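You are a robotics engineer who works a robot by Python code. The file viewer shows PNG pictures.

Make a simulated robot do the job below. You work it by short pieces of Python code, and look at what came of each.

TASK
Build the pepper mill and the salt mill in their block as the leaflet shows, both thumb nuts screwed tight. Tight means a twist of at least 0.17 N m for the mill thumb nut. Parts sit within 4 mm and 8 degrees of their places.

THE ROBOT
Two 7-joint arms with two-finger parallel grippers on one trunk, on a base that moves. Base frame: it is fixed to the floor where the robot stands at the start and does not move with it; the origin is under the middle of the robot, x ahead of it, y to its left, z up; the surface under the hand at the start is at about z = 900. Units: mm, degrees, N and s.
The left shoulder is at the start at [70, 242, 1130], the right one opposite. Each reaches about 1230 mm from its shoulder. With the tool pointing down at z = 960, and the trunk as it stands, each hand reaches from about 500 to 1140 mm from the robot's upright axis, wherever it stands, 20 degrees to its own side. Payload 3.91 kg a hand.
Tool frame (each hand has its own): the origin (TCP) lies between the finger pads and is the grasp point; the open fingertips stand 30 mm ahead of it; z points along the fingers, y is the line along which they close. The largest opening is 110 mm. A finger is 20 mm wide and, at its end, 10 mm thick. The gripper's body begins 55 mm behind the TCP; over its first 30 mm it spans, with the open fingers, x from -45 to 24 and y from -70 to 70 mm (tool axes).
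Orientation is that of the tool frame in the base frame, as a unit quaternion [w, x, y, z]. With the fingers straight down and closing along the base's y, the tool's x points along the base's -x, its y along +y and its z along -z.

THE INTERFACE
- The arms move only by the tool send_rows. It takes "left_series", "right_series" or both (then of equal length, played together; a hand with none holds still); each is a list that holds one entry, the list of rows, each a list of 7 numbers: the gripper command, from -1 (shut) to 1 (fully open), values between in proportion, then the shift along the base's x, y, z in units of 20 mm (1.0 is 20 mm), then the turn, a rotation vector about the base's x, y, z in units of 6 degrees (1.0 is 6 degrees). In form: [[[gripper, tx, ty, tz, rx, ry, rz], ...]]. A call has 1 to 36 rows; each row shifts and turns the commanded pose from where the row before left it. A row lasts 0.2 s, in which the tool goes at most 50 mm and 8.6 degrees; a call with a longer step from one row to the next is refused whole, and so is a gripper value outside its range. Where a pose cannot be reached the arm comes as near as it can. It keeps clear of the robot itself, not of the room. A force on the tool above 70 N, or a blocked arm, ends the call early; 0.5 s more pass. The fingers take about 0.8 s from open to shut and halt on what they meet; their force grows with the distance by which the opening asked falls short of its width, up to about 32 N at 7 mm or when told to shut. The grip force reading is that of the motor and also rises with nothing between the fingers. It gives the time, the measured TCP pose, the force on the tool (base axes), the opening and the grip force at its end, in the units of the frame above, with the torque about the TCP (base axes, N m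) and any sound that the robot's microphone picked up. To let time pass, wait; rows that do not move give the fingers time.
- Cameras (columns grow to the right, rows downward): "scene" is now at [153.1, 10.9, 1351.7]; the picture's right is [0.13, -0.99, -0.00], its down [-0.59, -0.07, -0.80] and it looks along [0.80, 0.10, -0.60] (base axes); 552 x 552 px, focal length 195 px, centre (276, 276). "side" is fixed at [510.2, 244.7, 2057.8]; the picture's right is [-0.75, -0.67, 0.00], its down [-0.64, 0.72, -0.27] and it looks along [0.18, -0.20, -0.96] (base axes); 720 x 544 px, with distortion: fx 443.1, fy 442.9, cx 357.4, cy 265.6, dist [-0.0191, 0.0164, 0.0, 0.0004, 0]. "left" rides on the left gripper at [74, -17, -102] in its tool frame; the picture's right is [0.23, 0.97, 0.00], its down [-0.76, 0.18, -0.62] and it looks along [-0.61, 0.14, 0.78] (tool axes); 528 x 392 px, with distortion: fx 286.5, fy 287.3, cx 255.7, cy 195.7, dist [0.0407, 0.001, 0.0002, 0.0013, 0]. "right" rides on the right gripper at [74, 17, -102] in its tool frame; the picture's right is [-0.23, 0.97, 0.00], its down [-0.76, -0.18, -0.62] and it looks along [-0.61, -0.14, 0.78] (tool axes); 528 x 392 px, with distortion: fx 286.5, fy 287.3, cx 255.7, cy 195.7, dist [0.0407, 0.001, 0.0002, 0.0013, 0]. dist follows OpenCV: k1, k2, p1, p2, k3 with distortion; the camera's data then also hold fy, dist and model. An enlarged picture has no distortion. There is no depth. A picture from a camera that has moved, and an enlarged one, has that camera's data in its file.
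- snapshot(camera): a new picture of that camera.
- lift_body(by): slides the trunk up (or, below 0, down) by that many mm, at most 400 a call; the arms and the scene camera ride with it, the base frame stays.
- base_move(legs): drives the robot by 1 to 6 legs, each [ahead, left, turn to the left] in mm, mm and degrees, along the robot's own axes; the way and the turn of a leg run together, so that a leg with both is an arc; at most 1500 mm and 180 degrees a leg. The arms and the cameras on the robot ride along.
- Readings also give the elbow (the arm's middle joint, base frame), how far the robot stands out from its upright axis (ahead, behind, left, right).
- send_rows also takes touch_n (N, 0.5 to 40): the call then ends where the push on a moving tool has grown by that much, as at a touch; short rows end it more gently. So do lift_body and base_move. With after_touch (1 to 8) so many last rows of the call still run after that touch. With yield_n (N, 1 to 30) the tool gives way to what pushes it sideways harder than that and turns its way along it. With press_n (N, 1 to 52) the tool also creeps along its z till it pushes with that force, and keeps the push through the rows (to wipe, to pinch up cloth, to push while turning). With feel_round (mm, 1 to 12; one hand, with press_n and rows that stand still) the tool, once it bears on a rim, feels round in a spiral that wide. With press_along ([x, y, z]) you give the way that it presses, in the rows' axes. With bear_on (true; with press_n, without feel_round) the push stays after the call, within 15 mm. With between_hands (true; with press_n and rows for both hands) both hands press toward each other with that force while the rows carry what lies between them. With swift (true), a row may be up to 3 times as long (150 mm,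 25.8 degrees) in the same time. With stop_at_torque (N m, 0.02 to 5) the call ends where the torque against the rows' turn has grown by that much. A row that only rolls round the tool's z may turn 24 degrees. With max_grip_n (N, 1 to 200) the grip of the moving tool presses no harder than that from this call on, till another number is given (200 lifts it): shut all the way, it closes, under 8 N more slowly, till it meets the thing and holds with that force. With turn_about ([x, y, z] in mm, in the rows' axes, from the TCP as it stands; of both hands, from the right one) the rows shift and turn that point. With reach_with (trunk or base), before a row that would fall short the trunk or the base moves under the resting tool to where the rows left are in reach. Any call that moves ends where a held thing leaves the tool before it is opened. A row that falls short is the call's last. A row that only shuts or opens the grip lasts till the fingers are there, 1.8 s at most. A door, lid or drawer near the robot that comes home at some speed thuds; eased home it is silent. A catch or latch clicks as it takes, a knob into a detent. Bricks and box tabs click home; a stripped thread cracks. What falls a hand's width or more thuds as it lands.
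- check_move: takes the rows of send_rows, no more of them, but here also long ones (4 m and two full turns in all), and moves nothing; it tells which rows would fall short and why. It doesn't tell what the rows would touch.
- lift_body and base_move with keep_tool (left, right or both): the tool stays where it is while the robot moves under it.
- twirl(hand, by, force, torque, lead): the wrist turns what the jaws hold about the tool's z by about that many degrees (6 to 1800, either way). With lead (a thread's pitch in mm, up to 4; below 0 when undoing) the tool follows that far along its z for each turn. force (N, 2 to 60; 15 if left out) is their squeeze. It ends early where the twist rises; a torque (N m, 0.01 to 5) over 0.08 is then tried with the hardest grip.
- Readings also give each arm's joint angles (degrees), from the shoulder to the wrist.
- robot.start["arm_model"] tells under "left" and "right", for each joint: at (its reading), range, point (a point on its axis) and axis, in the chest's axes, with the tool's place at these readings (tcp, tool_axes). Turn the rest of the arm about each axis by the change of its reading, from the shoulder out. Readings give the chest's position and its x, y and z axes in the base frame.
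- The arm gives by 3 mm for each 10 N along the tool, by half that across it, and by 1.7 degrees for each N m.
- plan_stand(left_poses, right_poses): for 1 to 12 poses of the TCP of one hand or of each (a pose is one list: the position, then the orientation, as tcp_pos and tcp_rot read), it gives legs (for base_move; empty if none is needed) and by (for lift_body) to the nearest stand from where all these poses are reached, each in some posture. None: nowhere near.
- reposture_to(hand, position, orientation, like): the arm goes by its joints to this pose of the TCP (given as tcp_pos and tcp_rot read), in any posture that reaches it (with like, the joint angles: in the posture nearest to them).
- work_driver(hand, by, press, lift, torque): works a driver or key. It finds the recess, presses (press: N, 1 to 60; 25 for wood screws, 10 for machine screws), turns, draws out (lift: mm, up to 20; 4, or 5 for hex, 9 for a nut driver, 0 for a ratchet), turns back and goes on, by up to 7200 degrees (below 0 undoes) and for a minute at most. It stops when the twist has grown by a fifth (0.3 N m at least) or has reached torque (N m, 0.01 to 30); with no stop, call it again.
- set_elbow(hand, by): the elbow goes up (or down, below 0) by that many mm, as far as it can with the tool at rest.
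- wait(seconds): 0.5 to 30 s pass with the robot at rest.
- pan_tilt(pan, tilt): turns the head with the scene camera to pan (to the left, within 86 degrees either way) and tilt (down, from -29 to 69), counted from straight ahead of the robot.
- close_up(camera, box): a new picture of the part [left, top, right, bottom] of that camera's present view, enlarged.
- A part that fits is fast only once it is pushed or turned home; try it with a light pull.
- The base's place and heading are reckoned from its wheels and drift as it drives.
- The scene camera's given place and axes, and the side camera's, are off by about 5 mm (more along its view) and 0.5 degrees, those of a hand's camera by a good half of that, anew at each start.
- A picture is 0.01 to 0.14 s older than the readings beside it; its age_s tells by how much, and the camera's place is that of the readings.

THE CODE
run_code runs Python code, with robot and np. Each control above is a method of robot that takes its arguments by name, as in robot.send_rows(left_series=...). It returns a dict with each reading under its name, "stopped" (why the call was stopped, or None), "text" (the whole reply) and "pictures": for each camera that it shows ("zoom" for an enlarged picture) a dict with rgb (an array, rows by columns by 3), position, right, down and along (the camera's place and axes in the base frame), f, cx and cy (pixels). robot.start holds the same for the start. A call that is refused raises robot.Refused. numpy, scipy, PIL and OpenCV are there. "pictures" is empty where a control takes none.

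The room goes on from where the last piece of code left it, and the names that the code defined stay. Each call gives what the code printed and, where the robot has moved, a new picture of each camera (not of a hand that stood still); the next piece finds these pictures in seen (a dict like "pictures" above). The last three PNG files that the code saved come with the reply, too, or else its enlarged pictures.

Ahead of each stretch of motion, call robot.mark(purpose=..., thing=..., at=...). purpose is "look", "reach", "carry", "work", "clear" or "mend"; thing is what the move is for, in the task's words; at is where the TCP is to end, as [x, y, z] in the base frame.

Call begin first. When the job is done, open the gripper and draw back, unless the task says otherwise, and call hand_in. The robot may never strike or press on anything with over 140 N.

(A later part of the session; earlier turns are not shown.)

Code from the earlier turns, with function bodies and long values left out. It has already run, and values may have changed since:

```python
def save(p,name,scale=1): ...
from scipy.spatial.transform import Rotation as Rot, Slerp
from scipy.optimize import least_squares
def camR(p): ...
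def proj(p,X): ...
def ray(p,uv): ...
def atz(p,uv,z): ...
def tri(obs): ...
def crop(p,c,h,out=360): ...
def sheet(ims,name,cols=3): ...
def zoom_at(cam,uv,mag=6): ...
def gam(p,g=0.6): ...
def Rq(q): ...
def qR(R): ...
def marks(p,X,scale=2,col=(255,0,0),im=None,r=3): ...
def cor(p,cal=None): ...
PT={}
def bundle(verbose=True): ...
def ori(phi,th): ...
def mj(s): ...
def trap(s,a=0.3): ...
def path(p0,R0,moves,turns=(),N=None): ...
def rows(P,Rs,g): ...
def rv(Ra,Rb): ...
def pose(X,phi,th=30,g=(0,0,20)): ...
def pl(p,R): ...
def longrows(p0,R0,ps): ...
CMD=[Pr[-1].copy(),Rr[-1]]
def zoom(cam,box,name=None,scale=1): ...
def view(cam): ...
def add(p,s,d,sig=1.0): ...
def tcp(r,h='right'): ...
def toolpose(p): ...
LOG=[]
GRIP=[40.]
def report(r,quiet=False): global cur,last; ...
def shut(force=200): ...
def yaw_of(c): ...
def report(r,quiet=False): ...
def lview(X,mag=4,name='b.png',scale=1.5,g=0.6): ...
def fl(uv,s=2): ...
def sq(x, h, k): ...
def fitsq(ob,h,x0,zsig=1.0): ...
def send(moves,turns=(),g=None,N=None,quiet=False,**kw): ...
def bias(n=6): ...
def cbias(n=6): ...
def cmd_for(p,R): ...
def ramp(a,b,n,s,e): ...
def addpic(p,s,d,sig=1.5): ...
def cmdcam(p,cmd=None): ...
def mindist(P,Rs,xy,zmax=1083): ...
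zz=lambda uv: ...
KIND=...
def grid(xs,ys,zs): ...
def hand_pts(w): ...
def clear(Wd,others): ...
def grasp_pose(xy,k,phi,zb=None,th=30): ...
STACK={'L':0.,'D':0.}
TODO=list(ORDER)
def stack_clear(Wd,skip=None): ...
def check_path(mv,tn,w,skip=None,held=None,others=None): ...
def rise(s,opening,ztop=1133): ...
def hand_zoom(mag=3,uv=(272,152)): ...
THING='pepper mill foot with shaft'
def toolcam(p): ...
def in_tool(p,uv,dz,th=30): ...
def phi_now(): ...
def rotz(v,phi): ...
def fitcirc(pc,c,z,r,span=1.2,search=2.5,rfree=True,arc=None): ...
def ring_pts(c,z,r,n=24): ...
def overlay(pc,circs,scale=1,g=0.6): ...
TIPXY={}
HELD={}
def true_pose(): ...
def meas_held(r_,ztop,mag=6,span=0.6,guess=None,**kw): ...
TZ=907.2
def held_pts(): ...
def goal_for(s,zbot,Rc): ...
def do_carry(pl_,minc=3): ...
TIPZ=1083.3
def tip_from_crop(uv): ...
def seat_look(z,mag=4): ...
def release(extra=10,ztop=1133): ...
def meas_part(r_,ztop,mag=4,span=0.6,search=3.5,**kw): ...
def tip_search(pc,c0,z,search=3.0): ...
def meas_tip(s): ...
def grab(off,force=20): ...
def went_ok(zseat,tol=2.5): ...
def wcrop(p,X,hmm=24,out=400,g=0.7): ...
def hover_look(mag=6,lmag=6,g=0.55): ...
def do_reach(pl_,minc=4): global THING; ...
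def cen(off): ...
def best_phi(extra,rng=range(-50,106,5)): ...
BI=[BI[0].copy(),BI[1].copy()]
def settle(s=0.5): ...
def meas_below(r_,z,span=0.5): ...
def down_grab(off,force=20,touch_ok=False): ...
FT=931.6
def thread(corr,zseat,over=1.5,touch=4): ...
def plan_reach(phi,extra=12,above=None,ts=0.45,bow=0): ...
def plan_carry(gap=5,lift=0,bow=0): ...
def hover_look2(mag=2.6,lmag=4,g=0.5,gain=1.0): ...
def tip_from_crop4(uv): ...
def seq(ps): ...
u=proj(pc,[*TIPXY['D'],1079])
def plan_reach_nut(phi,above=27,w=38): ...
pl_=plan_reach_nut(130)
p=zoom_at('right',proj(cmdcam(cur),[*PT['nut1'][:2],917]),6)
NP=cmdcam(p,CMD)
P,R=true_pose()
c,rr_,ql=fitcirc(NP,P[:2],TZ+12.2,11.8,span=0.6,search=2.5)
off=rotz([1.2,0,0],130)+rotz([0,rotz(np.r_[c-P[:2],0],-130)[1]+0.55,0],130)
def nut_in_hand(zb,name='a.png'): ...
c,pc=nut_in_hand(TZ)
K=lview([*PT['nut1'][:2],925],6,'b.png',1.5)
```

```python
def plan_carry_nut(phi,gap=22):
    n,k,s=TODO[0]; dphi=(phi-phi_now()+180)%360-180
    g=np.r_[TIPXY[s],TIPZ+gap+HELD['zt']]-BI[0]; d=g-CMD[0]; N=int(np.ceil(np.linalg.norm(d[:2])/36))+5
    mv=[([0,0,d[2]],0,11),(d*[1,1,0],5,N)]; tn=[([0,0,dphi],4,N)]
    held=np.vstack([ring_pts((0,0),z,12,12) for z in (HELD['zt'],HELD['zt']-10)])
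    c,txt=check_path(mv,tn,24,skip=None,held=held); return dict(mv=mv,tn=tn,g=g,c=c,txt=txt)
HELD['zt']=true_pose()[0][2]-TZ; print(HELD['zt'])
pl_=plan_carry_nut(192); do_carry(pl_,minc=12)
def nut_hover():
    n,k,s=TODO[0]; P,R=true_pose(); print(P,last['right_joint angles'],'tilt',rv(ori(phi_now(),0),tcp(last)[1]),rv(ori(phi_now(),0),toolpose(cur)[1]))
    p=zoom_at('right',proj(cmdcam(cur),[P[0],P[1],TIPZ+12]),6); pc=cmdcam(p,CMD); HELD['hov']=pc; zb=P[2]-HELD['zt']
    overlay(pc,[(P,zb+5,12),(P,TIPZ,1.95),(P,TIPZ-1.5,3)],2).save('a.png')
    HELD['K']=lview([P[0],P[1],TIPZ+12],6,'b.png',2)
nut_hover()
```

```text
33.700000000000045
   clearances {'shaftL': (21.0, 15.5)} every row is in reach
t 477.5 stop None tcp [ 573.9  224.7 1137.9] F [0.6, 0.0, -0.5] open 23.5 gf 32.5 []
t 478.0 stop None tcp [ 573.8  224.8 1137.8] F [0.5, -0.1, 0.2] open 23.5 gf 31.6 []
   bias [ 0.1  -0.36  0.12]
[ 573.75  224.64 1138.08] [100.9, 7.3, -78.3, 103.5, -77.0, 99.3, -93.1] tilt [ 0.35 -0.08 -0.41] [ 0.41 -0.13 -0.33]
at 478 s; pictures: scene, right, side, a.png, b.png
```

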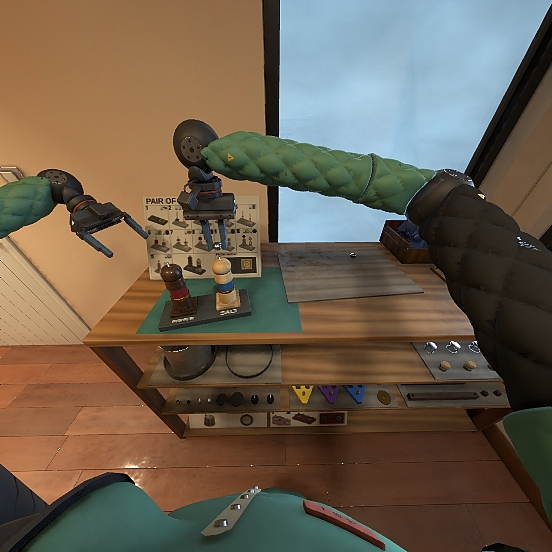

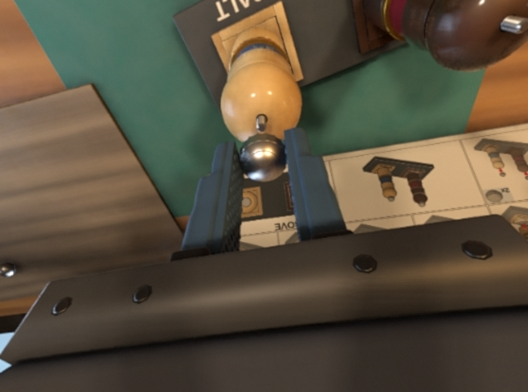

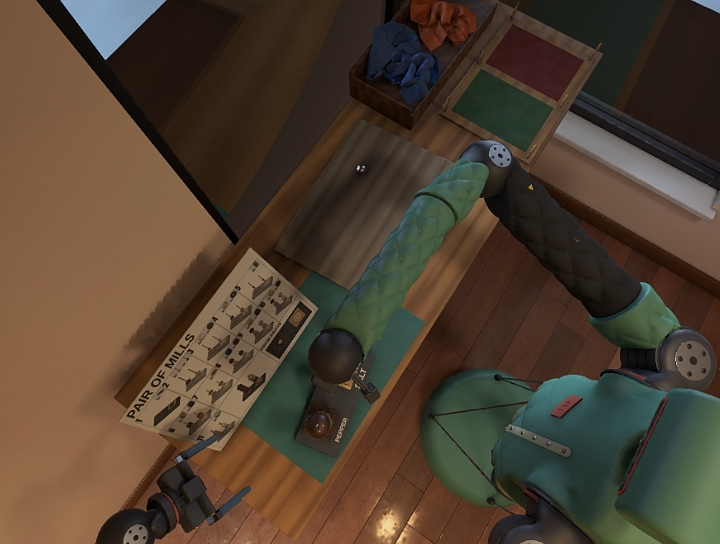

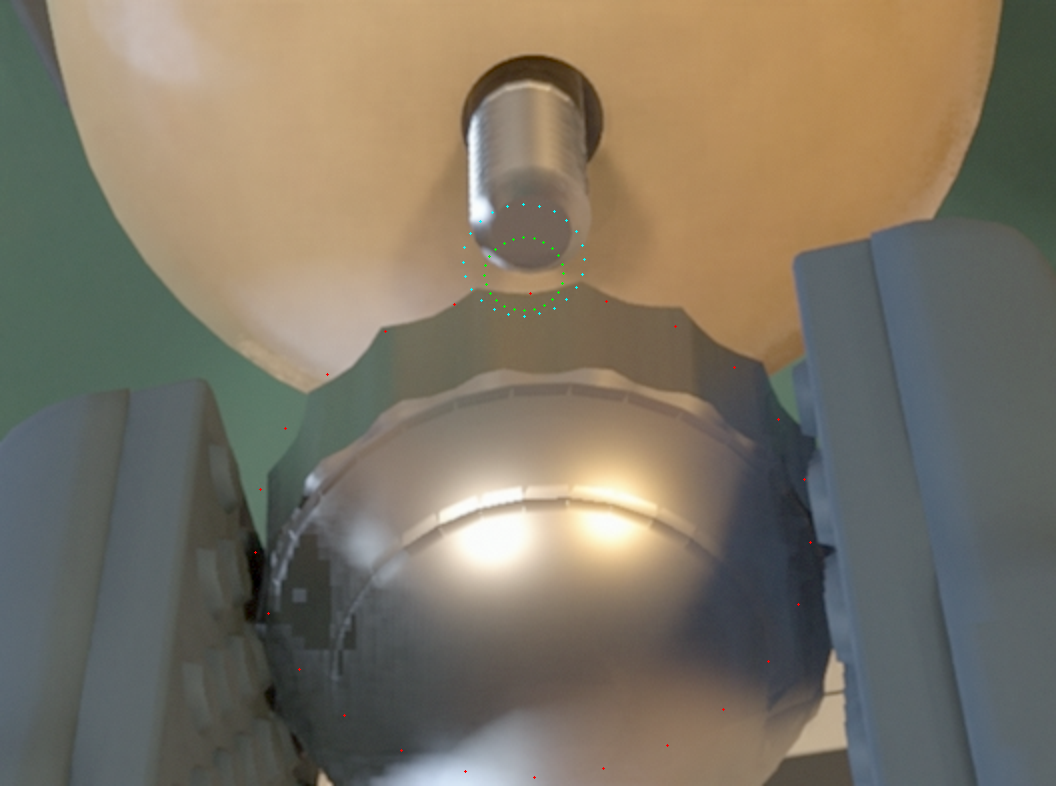

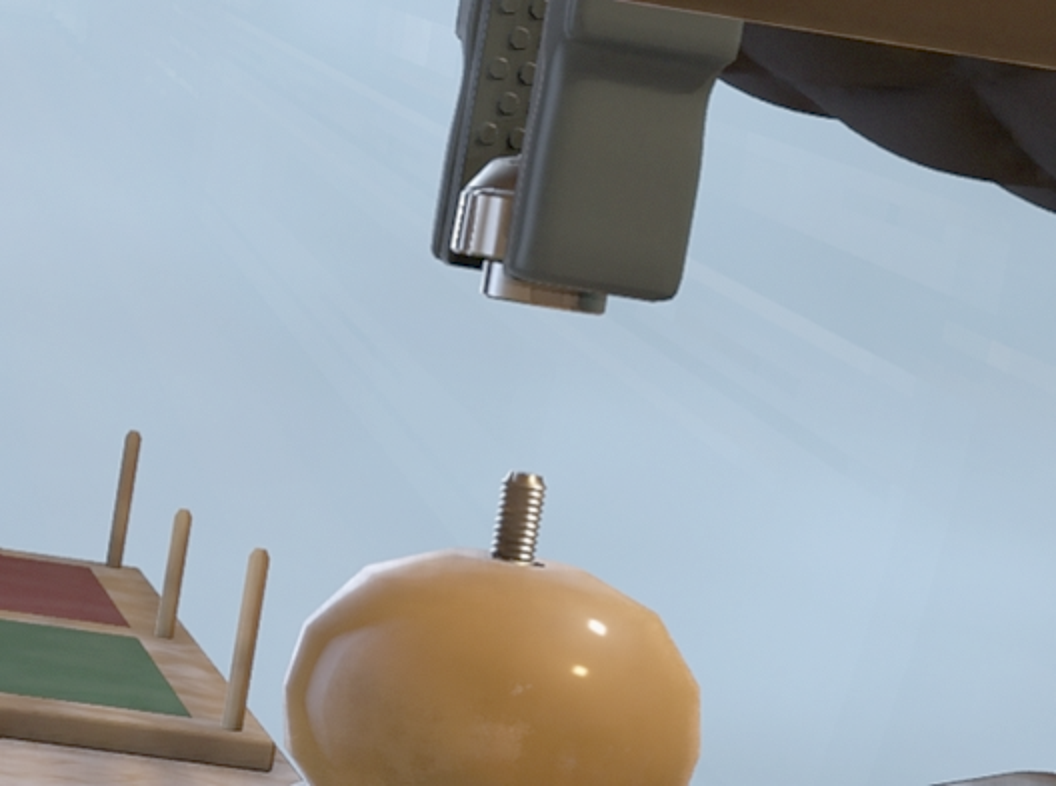

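```python
def nut_offset(tip_hand,col_left,tip_left,e=(0.2,-0.57)):
    P,R=true_pose(); nb=P+rotz([e[0],e[1],0],phi_now())-[0,0,HELD['zt']]; Kc=cor(HELD['K']); dl=fl(tip_left)-fl(col_left)
    f=lambda d:np.r_[proj(HELD['hov'],nb+d)-np.array(tip_hand)/2,(proj(Kc,nb+d)-proj(Kc,nb)-dl)*2]
    s=least_squares(f,[0,0,-22]); print('tip - nut',s.x,'res',s.fun,'tip at',nb+s.x); return s.x
d=nut_offset((531,232),(544,304),(525,474))
v=view('scene'); Z=zoom_at('scene',proj(cor(v),[*TIPXY['L'],1095]),6); crop(gam(Z,0.7),proj(cor(Z),[*TIPXY['L'],1095]),70,560).save('a.png')
```

```text
tip - nut [ -1.47  -0.19 -21.6 ] res [-0.22  2.06 -2.24 -1.56] tip at [ 571.96  224.97 1082.78]
at 478 s; pictures: a.png
```

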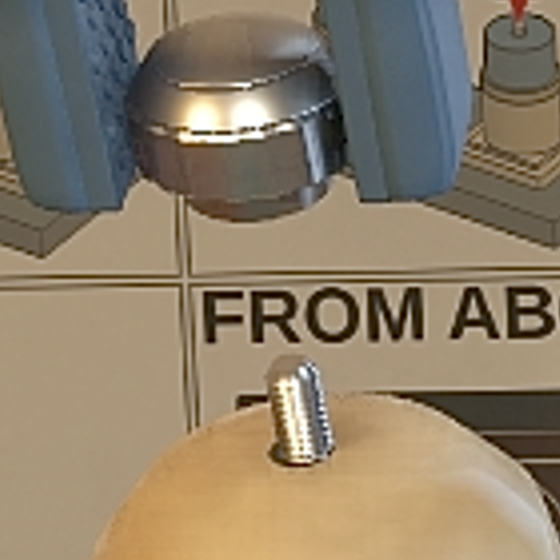

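```python
z0=CMD[0][2]
robot.mark(purpose='carry',thing=THING,at=(CMD[0]+[-1.3,0,-23]).tolist())
r=send([([-1.3,0,0],0,3),([0,0,-19.5],0,6),([0,0,-7],5,9)],[([-0.35,0.1,0],0,3)],touch_n=2.5)
print(z0-CMD[0][2])
K=lview([*TIPXY['L'],TIPZ],6,'b.png',1.5)
v=view('scene'); Z=zoom_at('scene',proj(cor(v),[*TIPXY['L'],1085]),6); crop(gam(Z,0.7),proj(cor(Z),[*TIPXY['L'],1085]),70,560).save('a.png')
```

```text
t 481.0 stop None tcp [ 571.9  224.4 1112.4] F [-0.2, -0.5, -0.6] open 23.5 gf 32.1 []
   read-cmd [-0.45 -0.61  0.94] [-0.06 -0.18  0.17] cam-cmd [-0.53 -0.16  0.58] [-0.08 -0.16  0.21] elbow [600.3, -273.3, 1231.2] j [99.5, 7.3, -80.2, 104.6, -78.6, 98.1, -93.2]
26.5
at 481 s; pictures: scene, right, side, b.png, a.png
```

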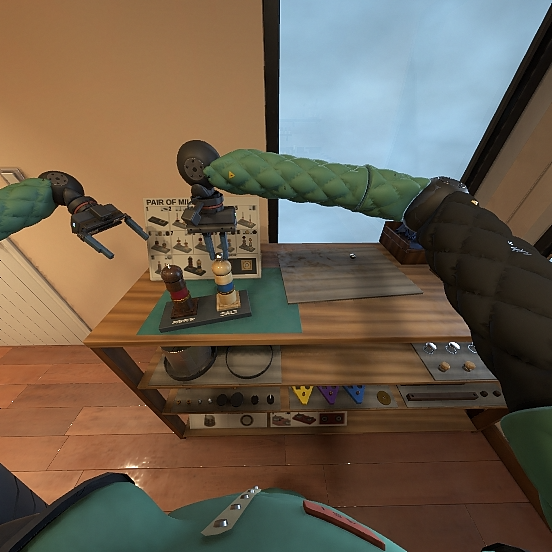

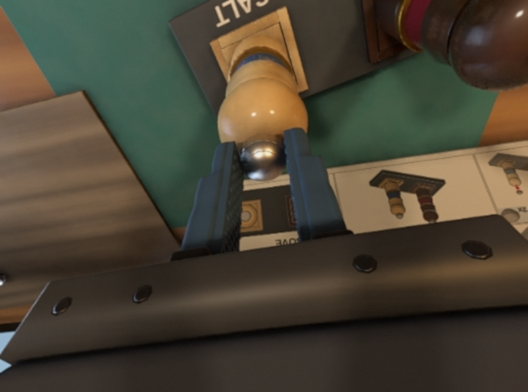

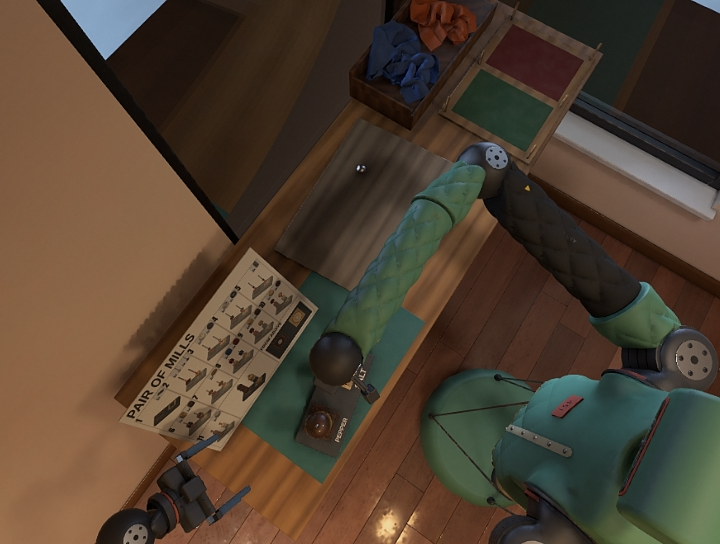

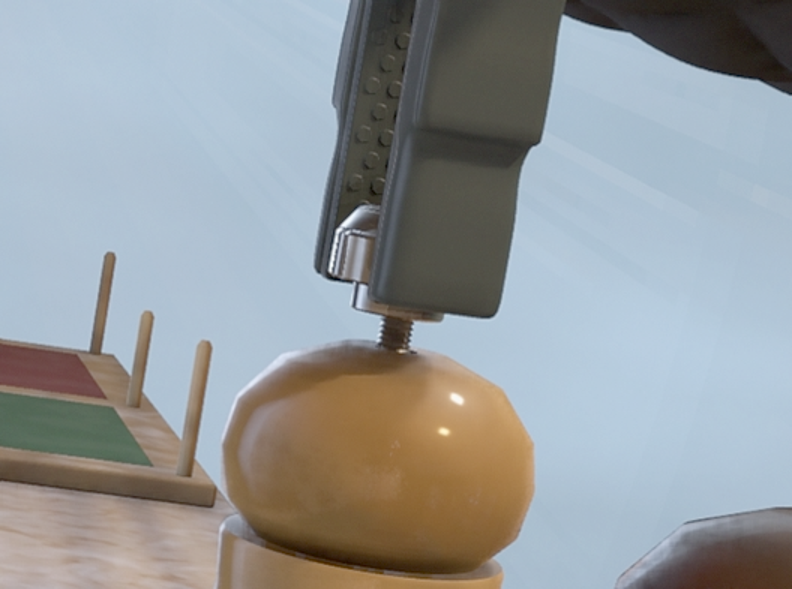

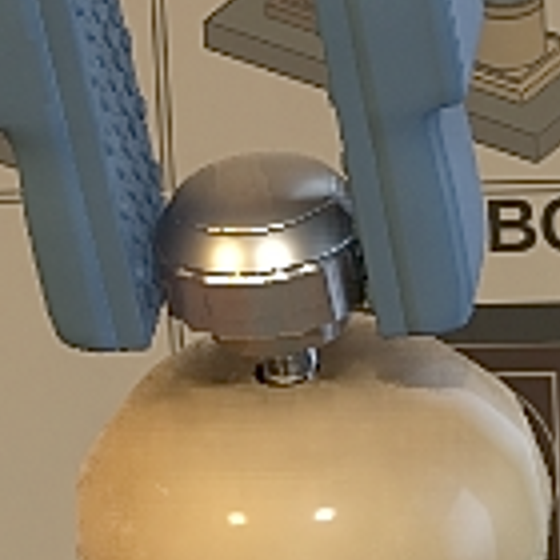

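```python
z0=CMD[0][2]
robot.mark(purpose='work',thing=THING,at=(CMD[0]+[0,0,-1]).tolist())
r=send([([0,0,-4],0,7)],touch_n=2.5)
print(z0-CMD[0][2]); print([l for l in r['text'].split('\n') if 'right' in l or 'sound' in l])
def gap_look(s,name='b.png'):
    K=lview([*TIPXY[s],TIPZ-4],6,None); u=proj(cor(K),[*TIPXY[s],TIPZ-4]); crop(gam(K,0.6),u,100,600).rotate(180).save(name); print('px/mm',3*np.linalg.norm(proj(cor(K),[*TIPXY[s],1080])-proj(cor(K),[*TIPXY[s],1079])))
gap_look('L')
```

```text
t 482.3 stop stopped in row 4 (right hand): the force on the tool changed by as much as was asked; the commanded pose now lies on the row's line, as far along as the tool got tcp [ 572.2  224.2 1110.6] F [-0.6, -0.7, -2.2] open 23.5 gf 32.3 ["stopped in row 4 (right hand): the force on the tool changed by as much as was asked; the commanded pose now lies on the row's line, as far along as the tool got"]
   read-cmd [-0.15 -0.81  1.09] [ 0.06 -0.16  0.17] cam-cmd [1.43 0.47 1.18] [ 0.   -0.19  0.19] elbow [604.8, -274.2, 1231.7] j [99.4, 7.3, -80.3, 104.7, -78.8, 97.9, -93.2]
1.9498746867168393
['right_tcp_pos: [572.2, 224.2, 1110.6]', 'right_tcp_rot: [0.001, -0.106, 0.994, 0.0]', 'right_wrist_force: [-0.6, -0.7, -2.2]', 'right_torque: [0.05, -0.01, -0.01]', 'right_opening: 23.5', 'right_gripper_force: 32.3', 'right_joint angles: [99.4, 7.3, -80.3, 104.7, -78.8, 97.9, -93.2]', 'right_elbow: [604.8, -274.2, 1231.7]', "right joints allow a turn about the tool's z of: [310.0, -80.0]", "stopped in row 4 (right hand): the force on the tool changed by as much as was asked; the commanded pose now lies on the row's line, as far along as the tool got"]
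px/mm 11.860117423449086
at 482 s; pictures: scene, side, b.png
```

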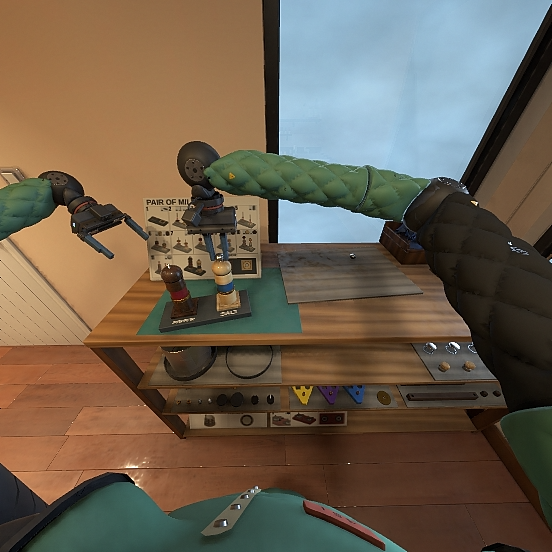

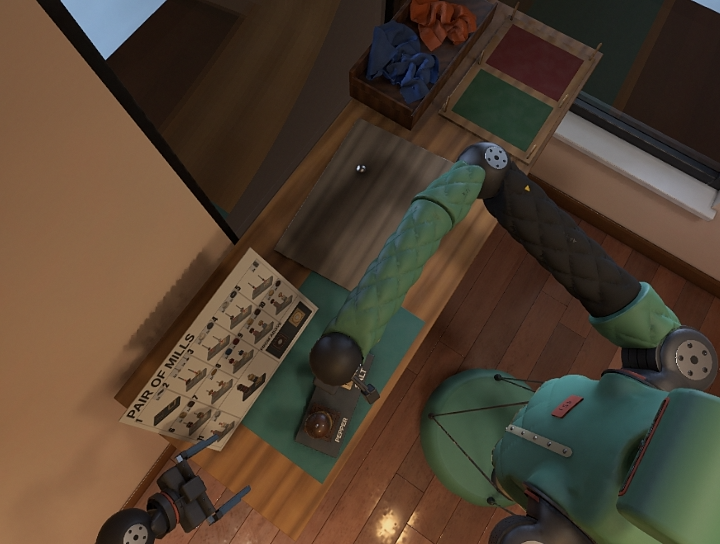

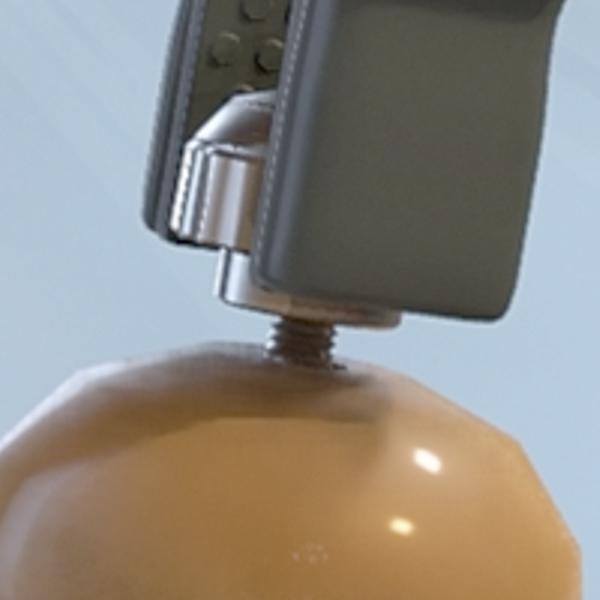

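```python
robot.mark(purpose='work',thing=THING,at=(CMD[0]+[0,0,-2]).tolist())
r=robot.twirl(hand='right',by=720,force=15,torque=0.25,lead=1.0); print(r['text'])
gap_look('L')
```

```text
clock: 523.1
left_tcp_pos: [612.3, 534.6, 1100.6]
left_tcp_rot: [0.248, 0.71, 0.587, -0.299]
left_wrist_force: [-0.4, -0.1, 0.4]
left_mean force: [0.1, 0.04, 0.21]
left_torque: [0.01, -0.02, 0.04]
left_opening: 110.0
left_gripper_force: 0.1
left_joint angles: [78.4, 85.0, -66.0, 103.1, 136.9, -93.3, -76.4]
left_elbow: [152.8, 780.5, 1133.7]
right_tcp_pos: [574.8, 224.4, 1109.8]
right_tcp_rot: [0.004, 0.995, 0.102, -0.002]
right_wrist_force: [-0.2, 0.0, -0.4]
right_mean force: [-0.19, 0.03, 0.04]
right_torque: [0.02, 0.03, 0.0]
right_opening: 37.6
right_gripper_force: 0.1
right_joint angles: [118.1, 7.3, -98.9, 104.3, -64.1, 79.1, 80.6]
right_elbow: [547.7, -275.3, 1384.1]
trunk travel left (down, up): [-580.0, 360.0]
robot x, y, heading: [0.0, 2.8, 0.1]
stands out: [692.0, 270.0, 861.0, 342.0]
chest position: [9.8, 5.1, 1133.6]
chest axes: [[1.0, 0.0, -0.0081], [0.0, 1.0, -0.0054], [0.0081, 0.0054, 1.0]]
head pan, tilt: [7.2, 36.1]
fingers rolled: 720.0
strokes: 5
px/mm 11.853423580858832
at 523 s; pictures: scene, right, side, b.png
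```

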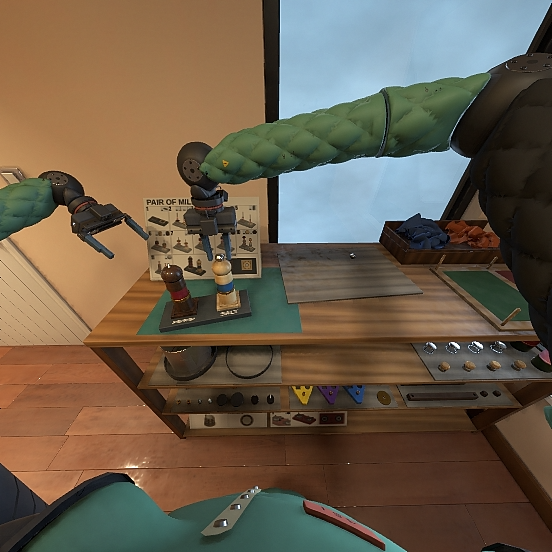

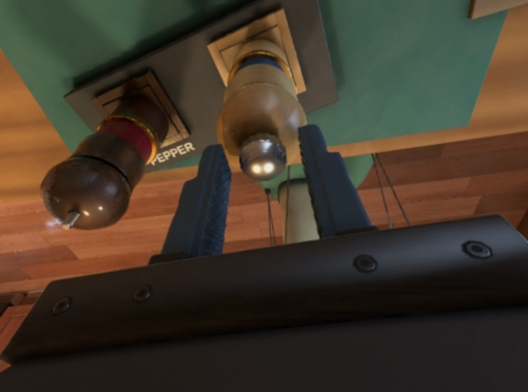

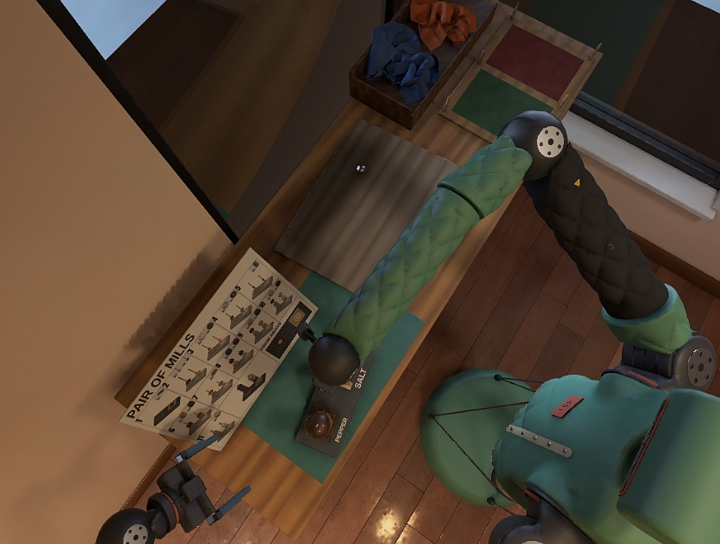

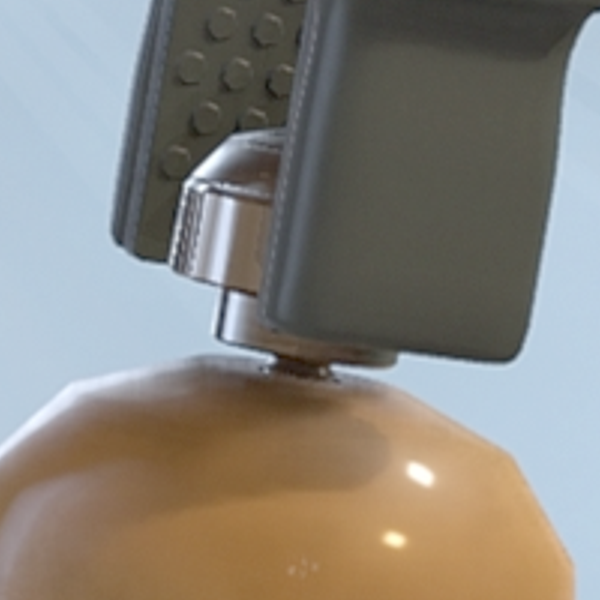

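```python
def brief(r): print([l for l in r['text'].split('\n') if not any(l.startswith(k) for k in('left_','left j','trunk t','robot x','stands','chest','head'))])
robot.mark(purpose='work',thing=THING,at=[573.5,224.4,1107.5])
r=robot.twirl(hand='right',by=1260,force=15,torque=0.25,lead=1.0); brief(r)
gap_look('L')
K=lview([*TIPXY['L'],985],2.5,'a.png',1.5)
```

```text
['clock: 586.1', 'right_tcp_pos: [573.3, 226.8, 1110.2]', 'right_tcp_rot: [-0.009, -0.659, 0.752, -0.008]', 'right_wrist_force: [-0.6, 0.8, 0.1]', 'right_mean force: [-0.12, -0.21, 0.1]', 'right_torque: [-0.05, -0.01, -0.01]', 'right_opening: 35.9', 'right_gripper_force: 0.0', 'right_joint angles: [140.7, -1.6, -121.2, 103.7, -39.0, 59.6, 172.7]', 'right_elbow: [427.1, -194.8, 1540.9]', 'fingers rolled: 1010.0', 'strokes: 7']
px/mm 11.850610577884634
at 586 s; pictures: scene, right, side, b.png, a.png
```

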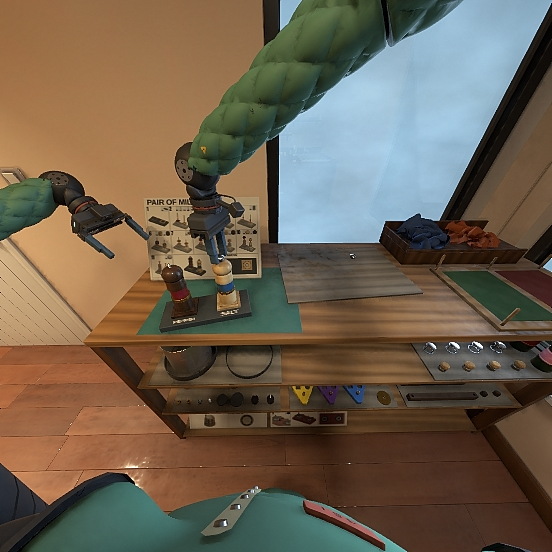

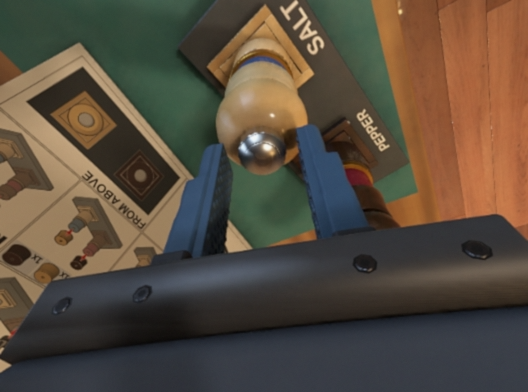

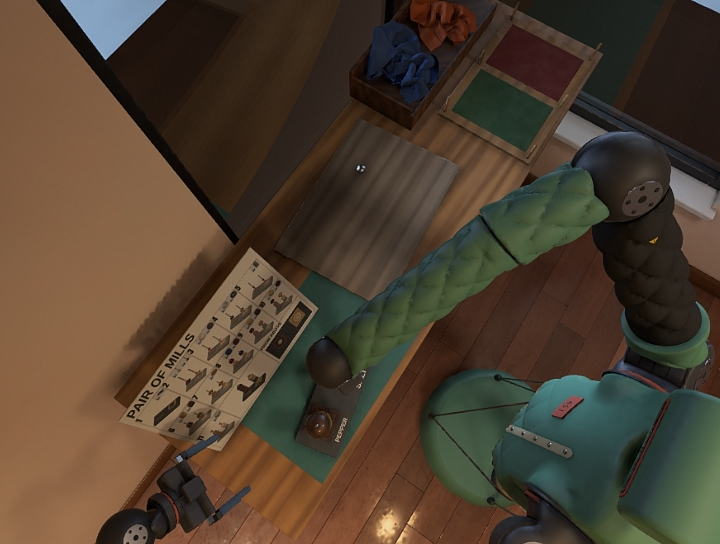

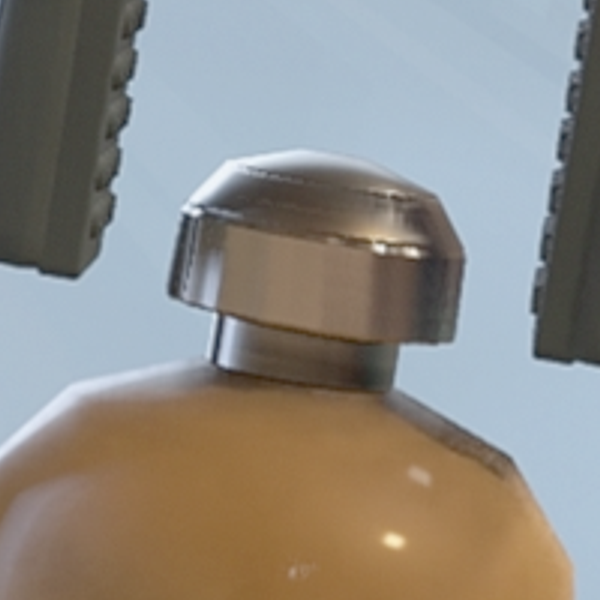

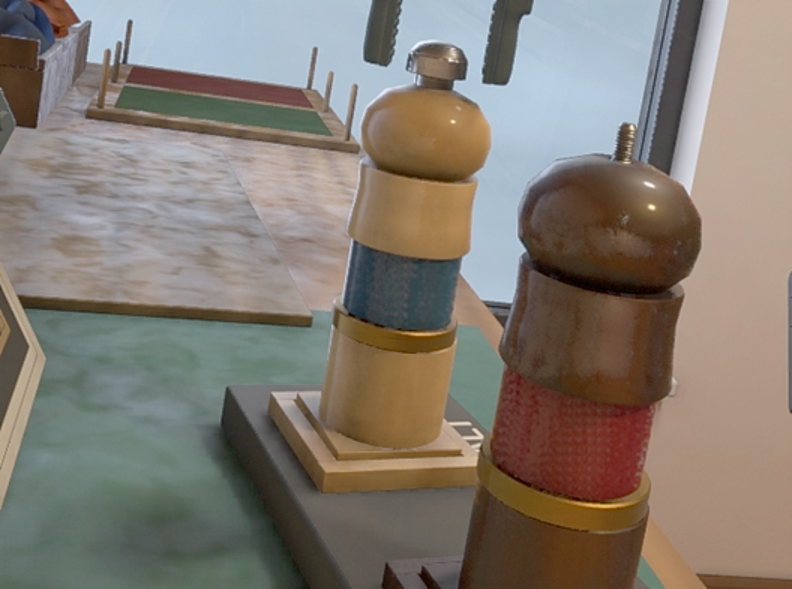

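```python
print(r['stopped'],[k for k in r.keys() if not k.startswith(('left','right'))])
def resync(r):
    global last,cur
    last=r; cur=view('right'); P,R=tcp(r); tp,tr=toolpose(cur); CMD[0]=(P+tp)/2; CMD[1]=Slerp([0,1],Rot.concatenate([R,tr]))(0.5); BI[0]=np.zeros(3); BI[1]=np.zeros(3); GRIP[0]=r['right_opening']
    LOG.append((CMD[0].copy(),CMD[1],P,R,tp,tr)); print(CMD[0],'phi',phi_now(),'tilt',rv(ori(phi_now(),0),CMD[1]),P-tp)
resync(r)
KNOB=1072.3
c,pc=nut_in_hand(KNOB); print(c)
print(robot.check_move(right_series=[longrows(CMD[0],CMD[1],[(CMD[0]+[0,0,-3.5],ori(phi_now()+100,0))])])['text'])
```

```text
None ['stopped', 'text', 'clock', 'trunk travel left (down, up)', 'robot x, y, heading', 'stands out', 'chest position', 'chest axes', 'head pan, tilt', 'fingers rolled', 'strokes', 'pictures']
[ 573.53  227.14 1110.04] phi 262.45306437987307 tilt [-1.4   0.19  0.  ] [-0.46 -0.67  0.32]
   nut off axis (tool x, left) [ 2.2  -0.39] 11.892354730605998 0.7083333333333334
[572.85 225.  ]
every row is in reach
at 586 s; pictures: scene, side, a.png
```

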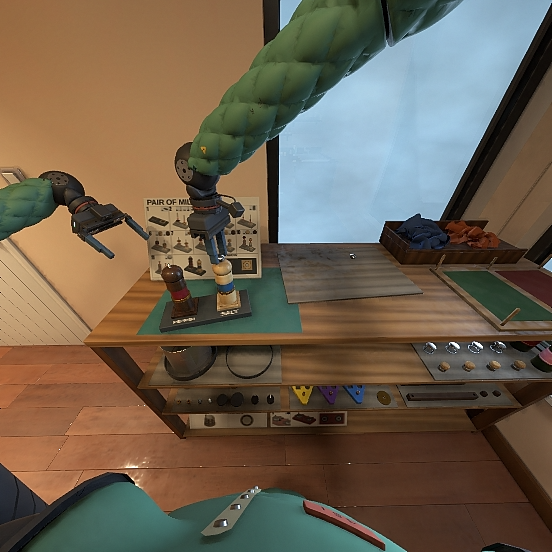

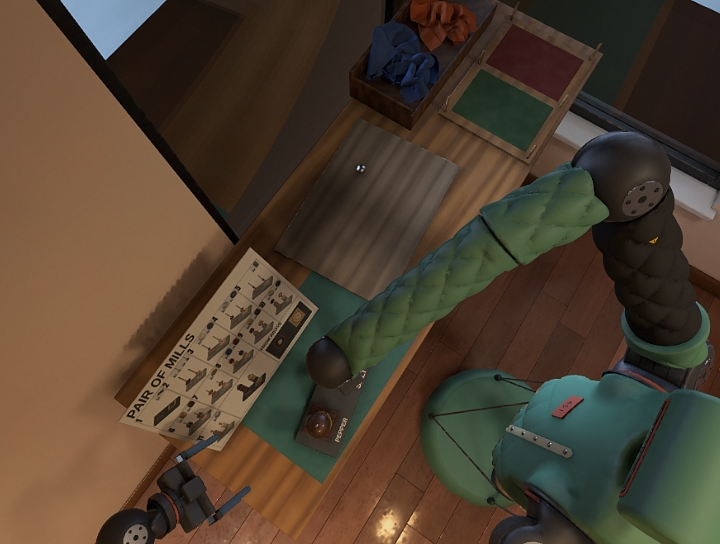

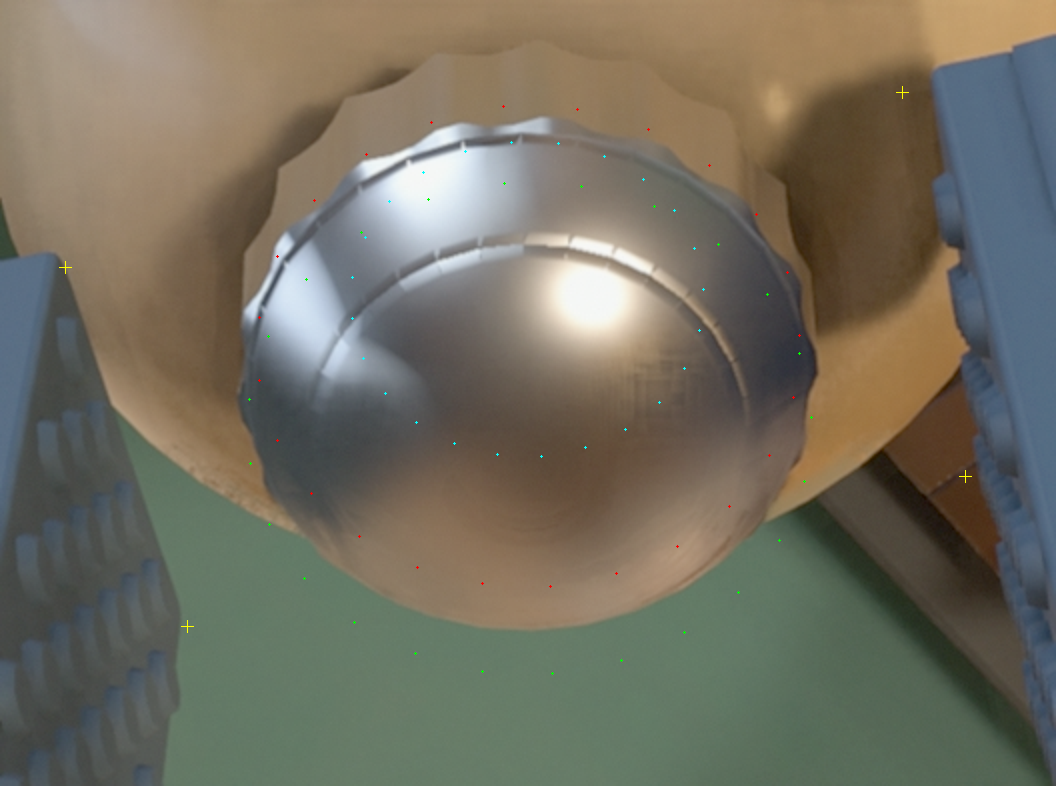

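```python
robot.mark(purpose='work',thing=THING,at=[573.2,224.4,1106.3])
tgt=np.array([573.2,224.4,1106.5]); tl=rv(CMD[1],ori(phi_now(),0))
r=send([(tgt-CMD[0],0,10)],[(tl,0,8),([0,0,110],0,19)],g=38)
r=robot.wait(seconds=0.5); brief(r); resync(r)
c,pc=nut_in_hand(KNOB); print(c); gap_look('L')
```

```text
t 590.3 stop None tcp [ 572.7  225.  1105.6] F [0.1, -0.1, 0.2] open 38.3 gf 0.0 []
   read-cmd [-0.5  0.6 -0.9] [ 0.1   0.13 -0.39] cam-cmd [0.36 0.03 0.03] [ 0.26  0.17 -0.2 ] elbow [523.5, -269.7, 1422.0] j [123.2, 6.4, -104.3, 104.6, -59.6, 73.3, 77.4]
['clock: 590.8', 'right_tcp_pos: [572.8, 225.0, 1105.5]', 'right_tcp_rot: [-0.001, 0.994, 0.105, -0.002]', 'right_wrist_force: [1.5, 0.0, -0.6]', 'right_mean force: [0.16, 0.02, -0.03]', 'right_torque: [0.01, 0.0, 0.0]', 'right_opening: 38.3', 'right_gripper_force: 0.0', 'right_joint angles: [123.2, 6.4, -104.3, 104.6, -59.6, 73.3, 77.5]', 'right_elbow: [523.5, -269.7, 1422.0]']
[ 573.21  224.69 1105.98] phi 12.132509979003785 tilt [0.17 0.22 0.  ] [-0.83  0.62 -0.96]
   nut off axis (tool x, left) [-1.1   0.06] 11.856927387887255 0.6666666666666666
[572.13 224.52]
px/mm 11.842310650011738
at 591 s; pictures: scene, right, side, a.png, b.png
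```

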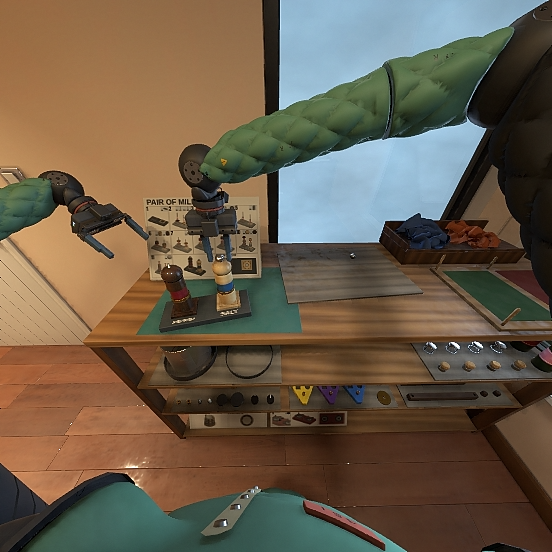

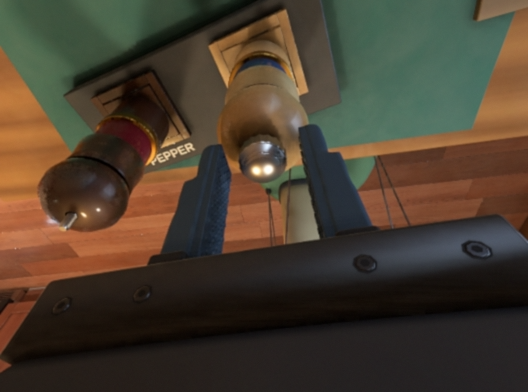

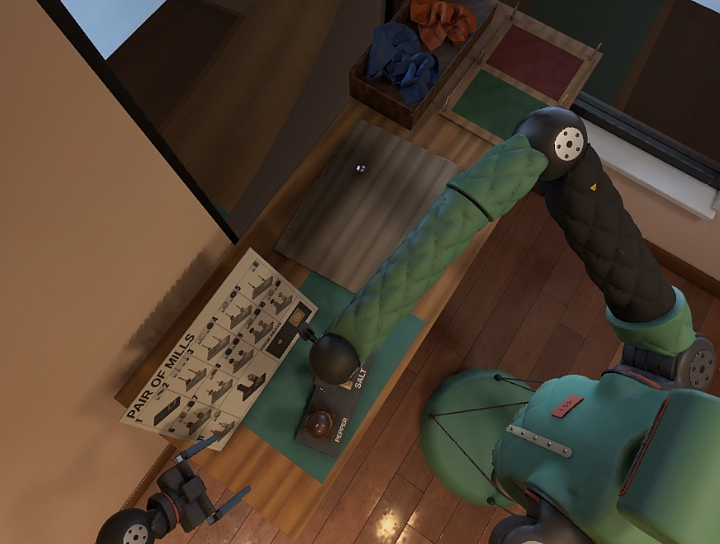

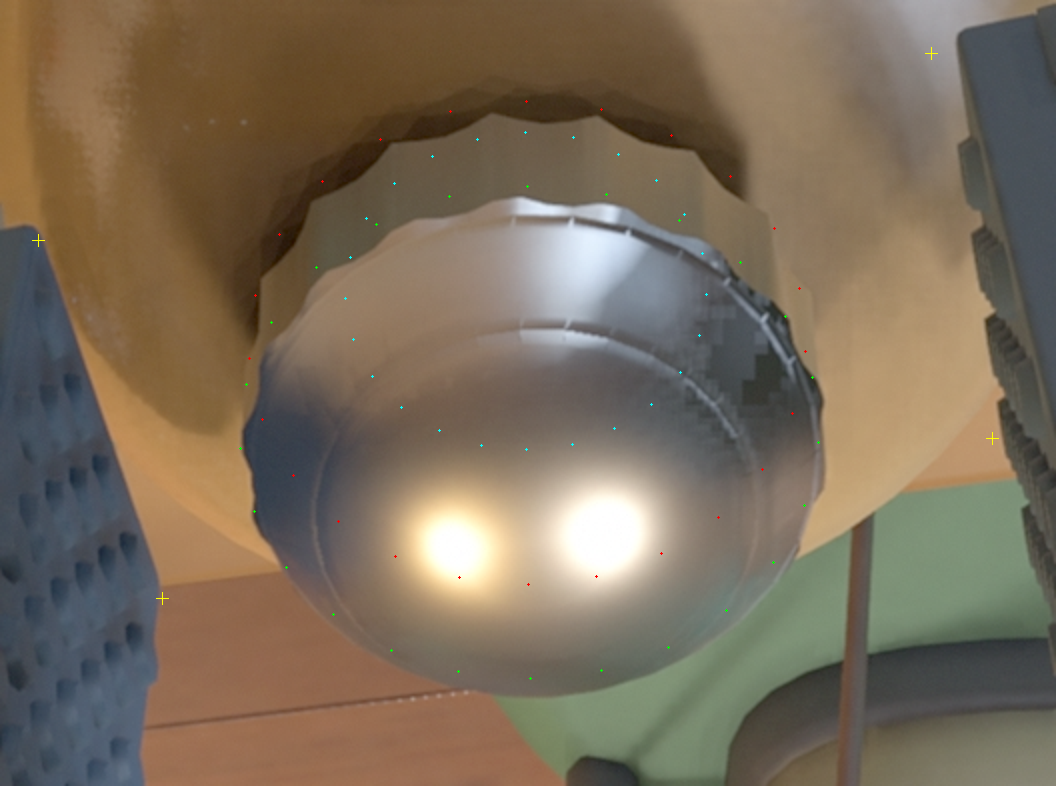

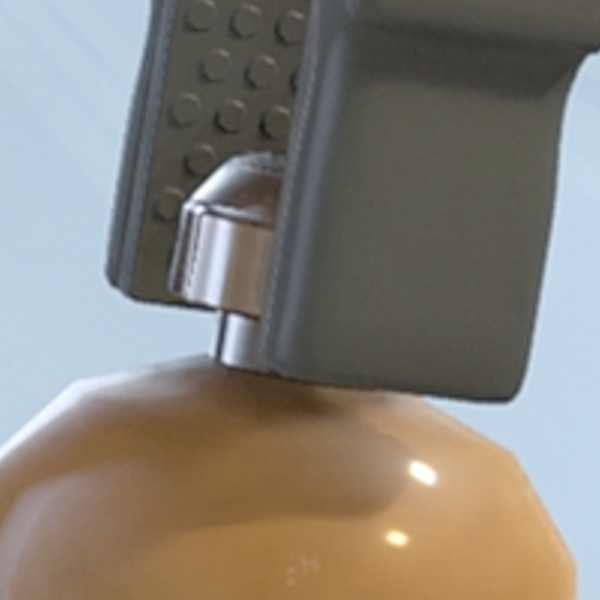

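```python
def tq(r): return np.array(r['right_torque'])
robot.mark(purpose='work',thing=THING,at=[572.6,224.5,1106.0])
send([([-0.6,-0.1,0],0,1)],g=30,quiet=True,max_grip_n=200)
r=robot.send_rows(right_series=[[[-1,0,0,0,0,0,0]]],max_grip_n=200); GRIP[0]=0.; brief(r); R0=tcp(r)[1]
r=robot.send_rows(right_series=[[[-1,0,0,0,0,0,-2/6]]*36],stop_at_torque=0.23); brief(r); print('turned',rv(R0,tcp(r)[1]))
w=robot.wait(seconds=0.5); print(w['right_torque'],w['right_mean force'])
```

```text
t 591.4 stop None tcp [ 572.8  225.  1105.8] F [0.1, -0.4, 0.1] open 30.3 gf 0.1 []
['clock: 592.0', 'right_tcp_pos: [572.3, 225.1, 1105.9]', 'right_tcp_rot: [0.0, 0.994, 0.105, -0.002]', 'right_wrist_force: [0.9, 0.0, -0.6]', 'right_mean force: [0.36, 0.1, -0.02]', 'right_torque: [0.03, -0.04, 0.01]', 'right_opening: 23.0', 'right_gripper_force: 32.4', 'right_joint angles: [123.3, 6.4, -104.3, 104.8, -59.5, 73.3, 77.6]', 'right_elbow: [523.5, -269.7, 1422.0]', "right joints allow a turn about the tool's z of: [130.0, -250.0]"]
['clock: 592.9', 'right_tcp_pos: [572.8, 225.3, 1105.8]', 'right_tcp_rot: [0.0, 0.995, 0.096, -0.003]', 'right_wrist_force: [-0.2, -0.2, 1.5]', 'right_torque: [0.01, -0.02, 0.01]', 'right_opening: 22.5', 'right_gripper_force: 32.7', 'right_joint angles: [123.3, 6.3, -104.4, 104.6, -59.4, 73.3, 78.4]', 'right_elbow: [526.5, -267.5, 1425.4]', "right joints allow a turn about the tool's z of: [130.0, -260.0]", 'stopped in row 3 (right hand): the torque grew by the amount asked; the commanded pose is now the measured one']
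turned [-0.01  0.11 -1.04]
[0.06, -0.01, -0.01] [-0.46, 0.59, 0.71]
at 593 s; pictures: scene, right, side
```

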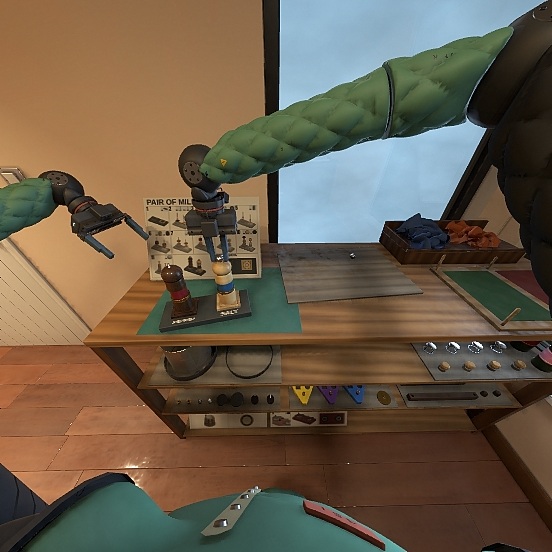

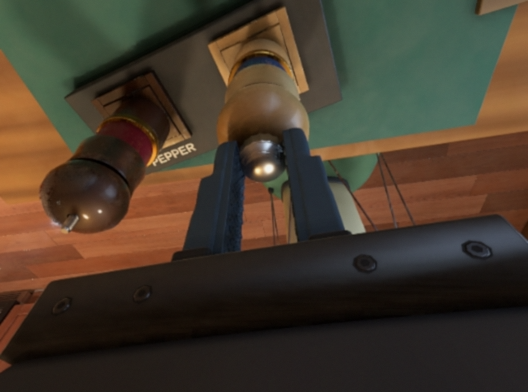

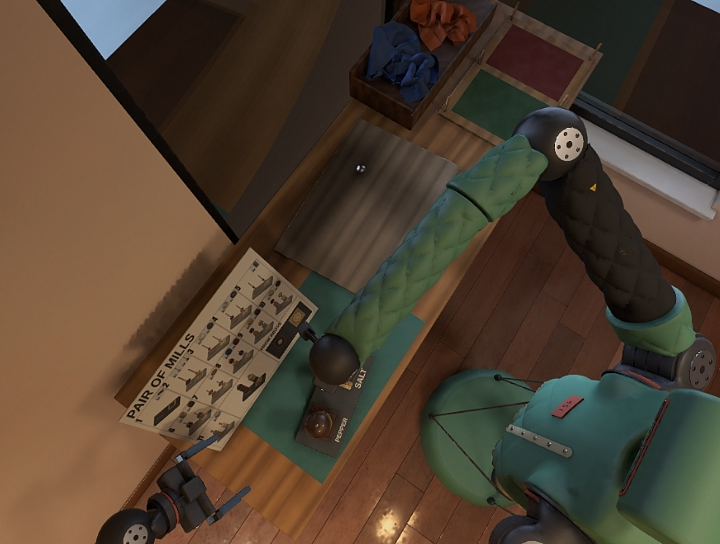

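```python
def static_twist(target=0.22,step=0.4,nmax=14):
    out=[]; R0=tcp(last_r)[1]
    for i in range(nmax):
        r=robot.send_rows(right_series=[[[-1,0,0,0,0,0,-step/6],[-1,0,0,0,0,0,0]]])
        out.append((round(step*(i+1),1),round(float(rv(R0,tcp(r)[1])[2]),2),r['right_torque'][2],r['right_opening']))
        if any('crack' in l or 'sound' in l for l in r['text'].split('\n')): brief(r); break
        if abs(r['right_torque'][2])>=target: break
    print(out); return r
last_r=w
r=static_twist()
w=robot.wait(seconds=1.0); print(w['right_torque'],w['right_mean force'])
```

```text
[(0.4, 0.0, -0.01, 22.5), (0.8, -0.24, 0.04, 22.5), (1.2, -0.47, 0.18, 22.5), (1.6, -1.04, 0.28, 22.5)]
[0.03, 0.02, 0.18] [-0.18, 0.29, -0.04]
at 597 s; pictures: scene, side
```

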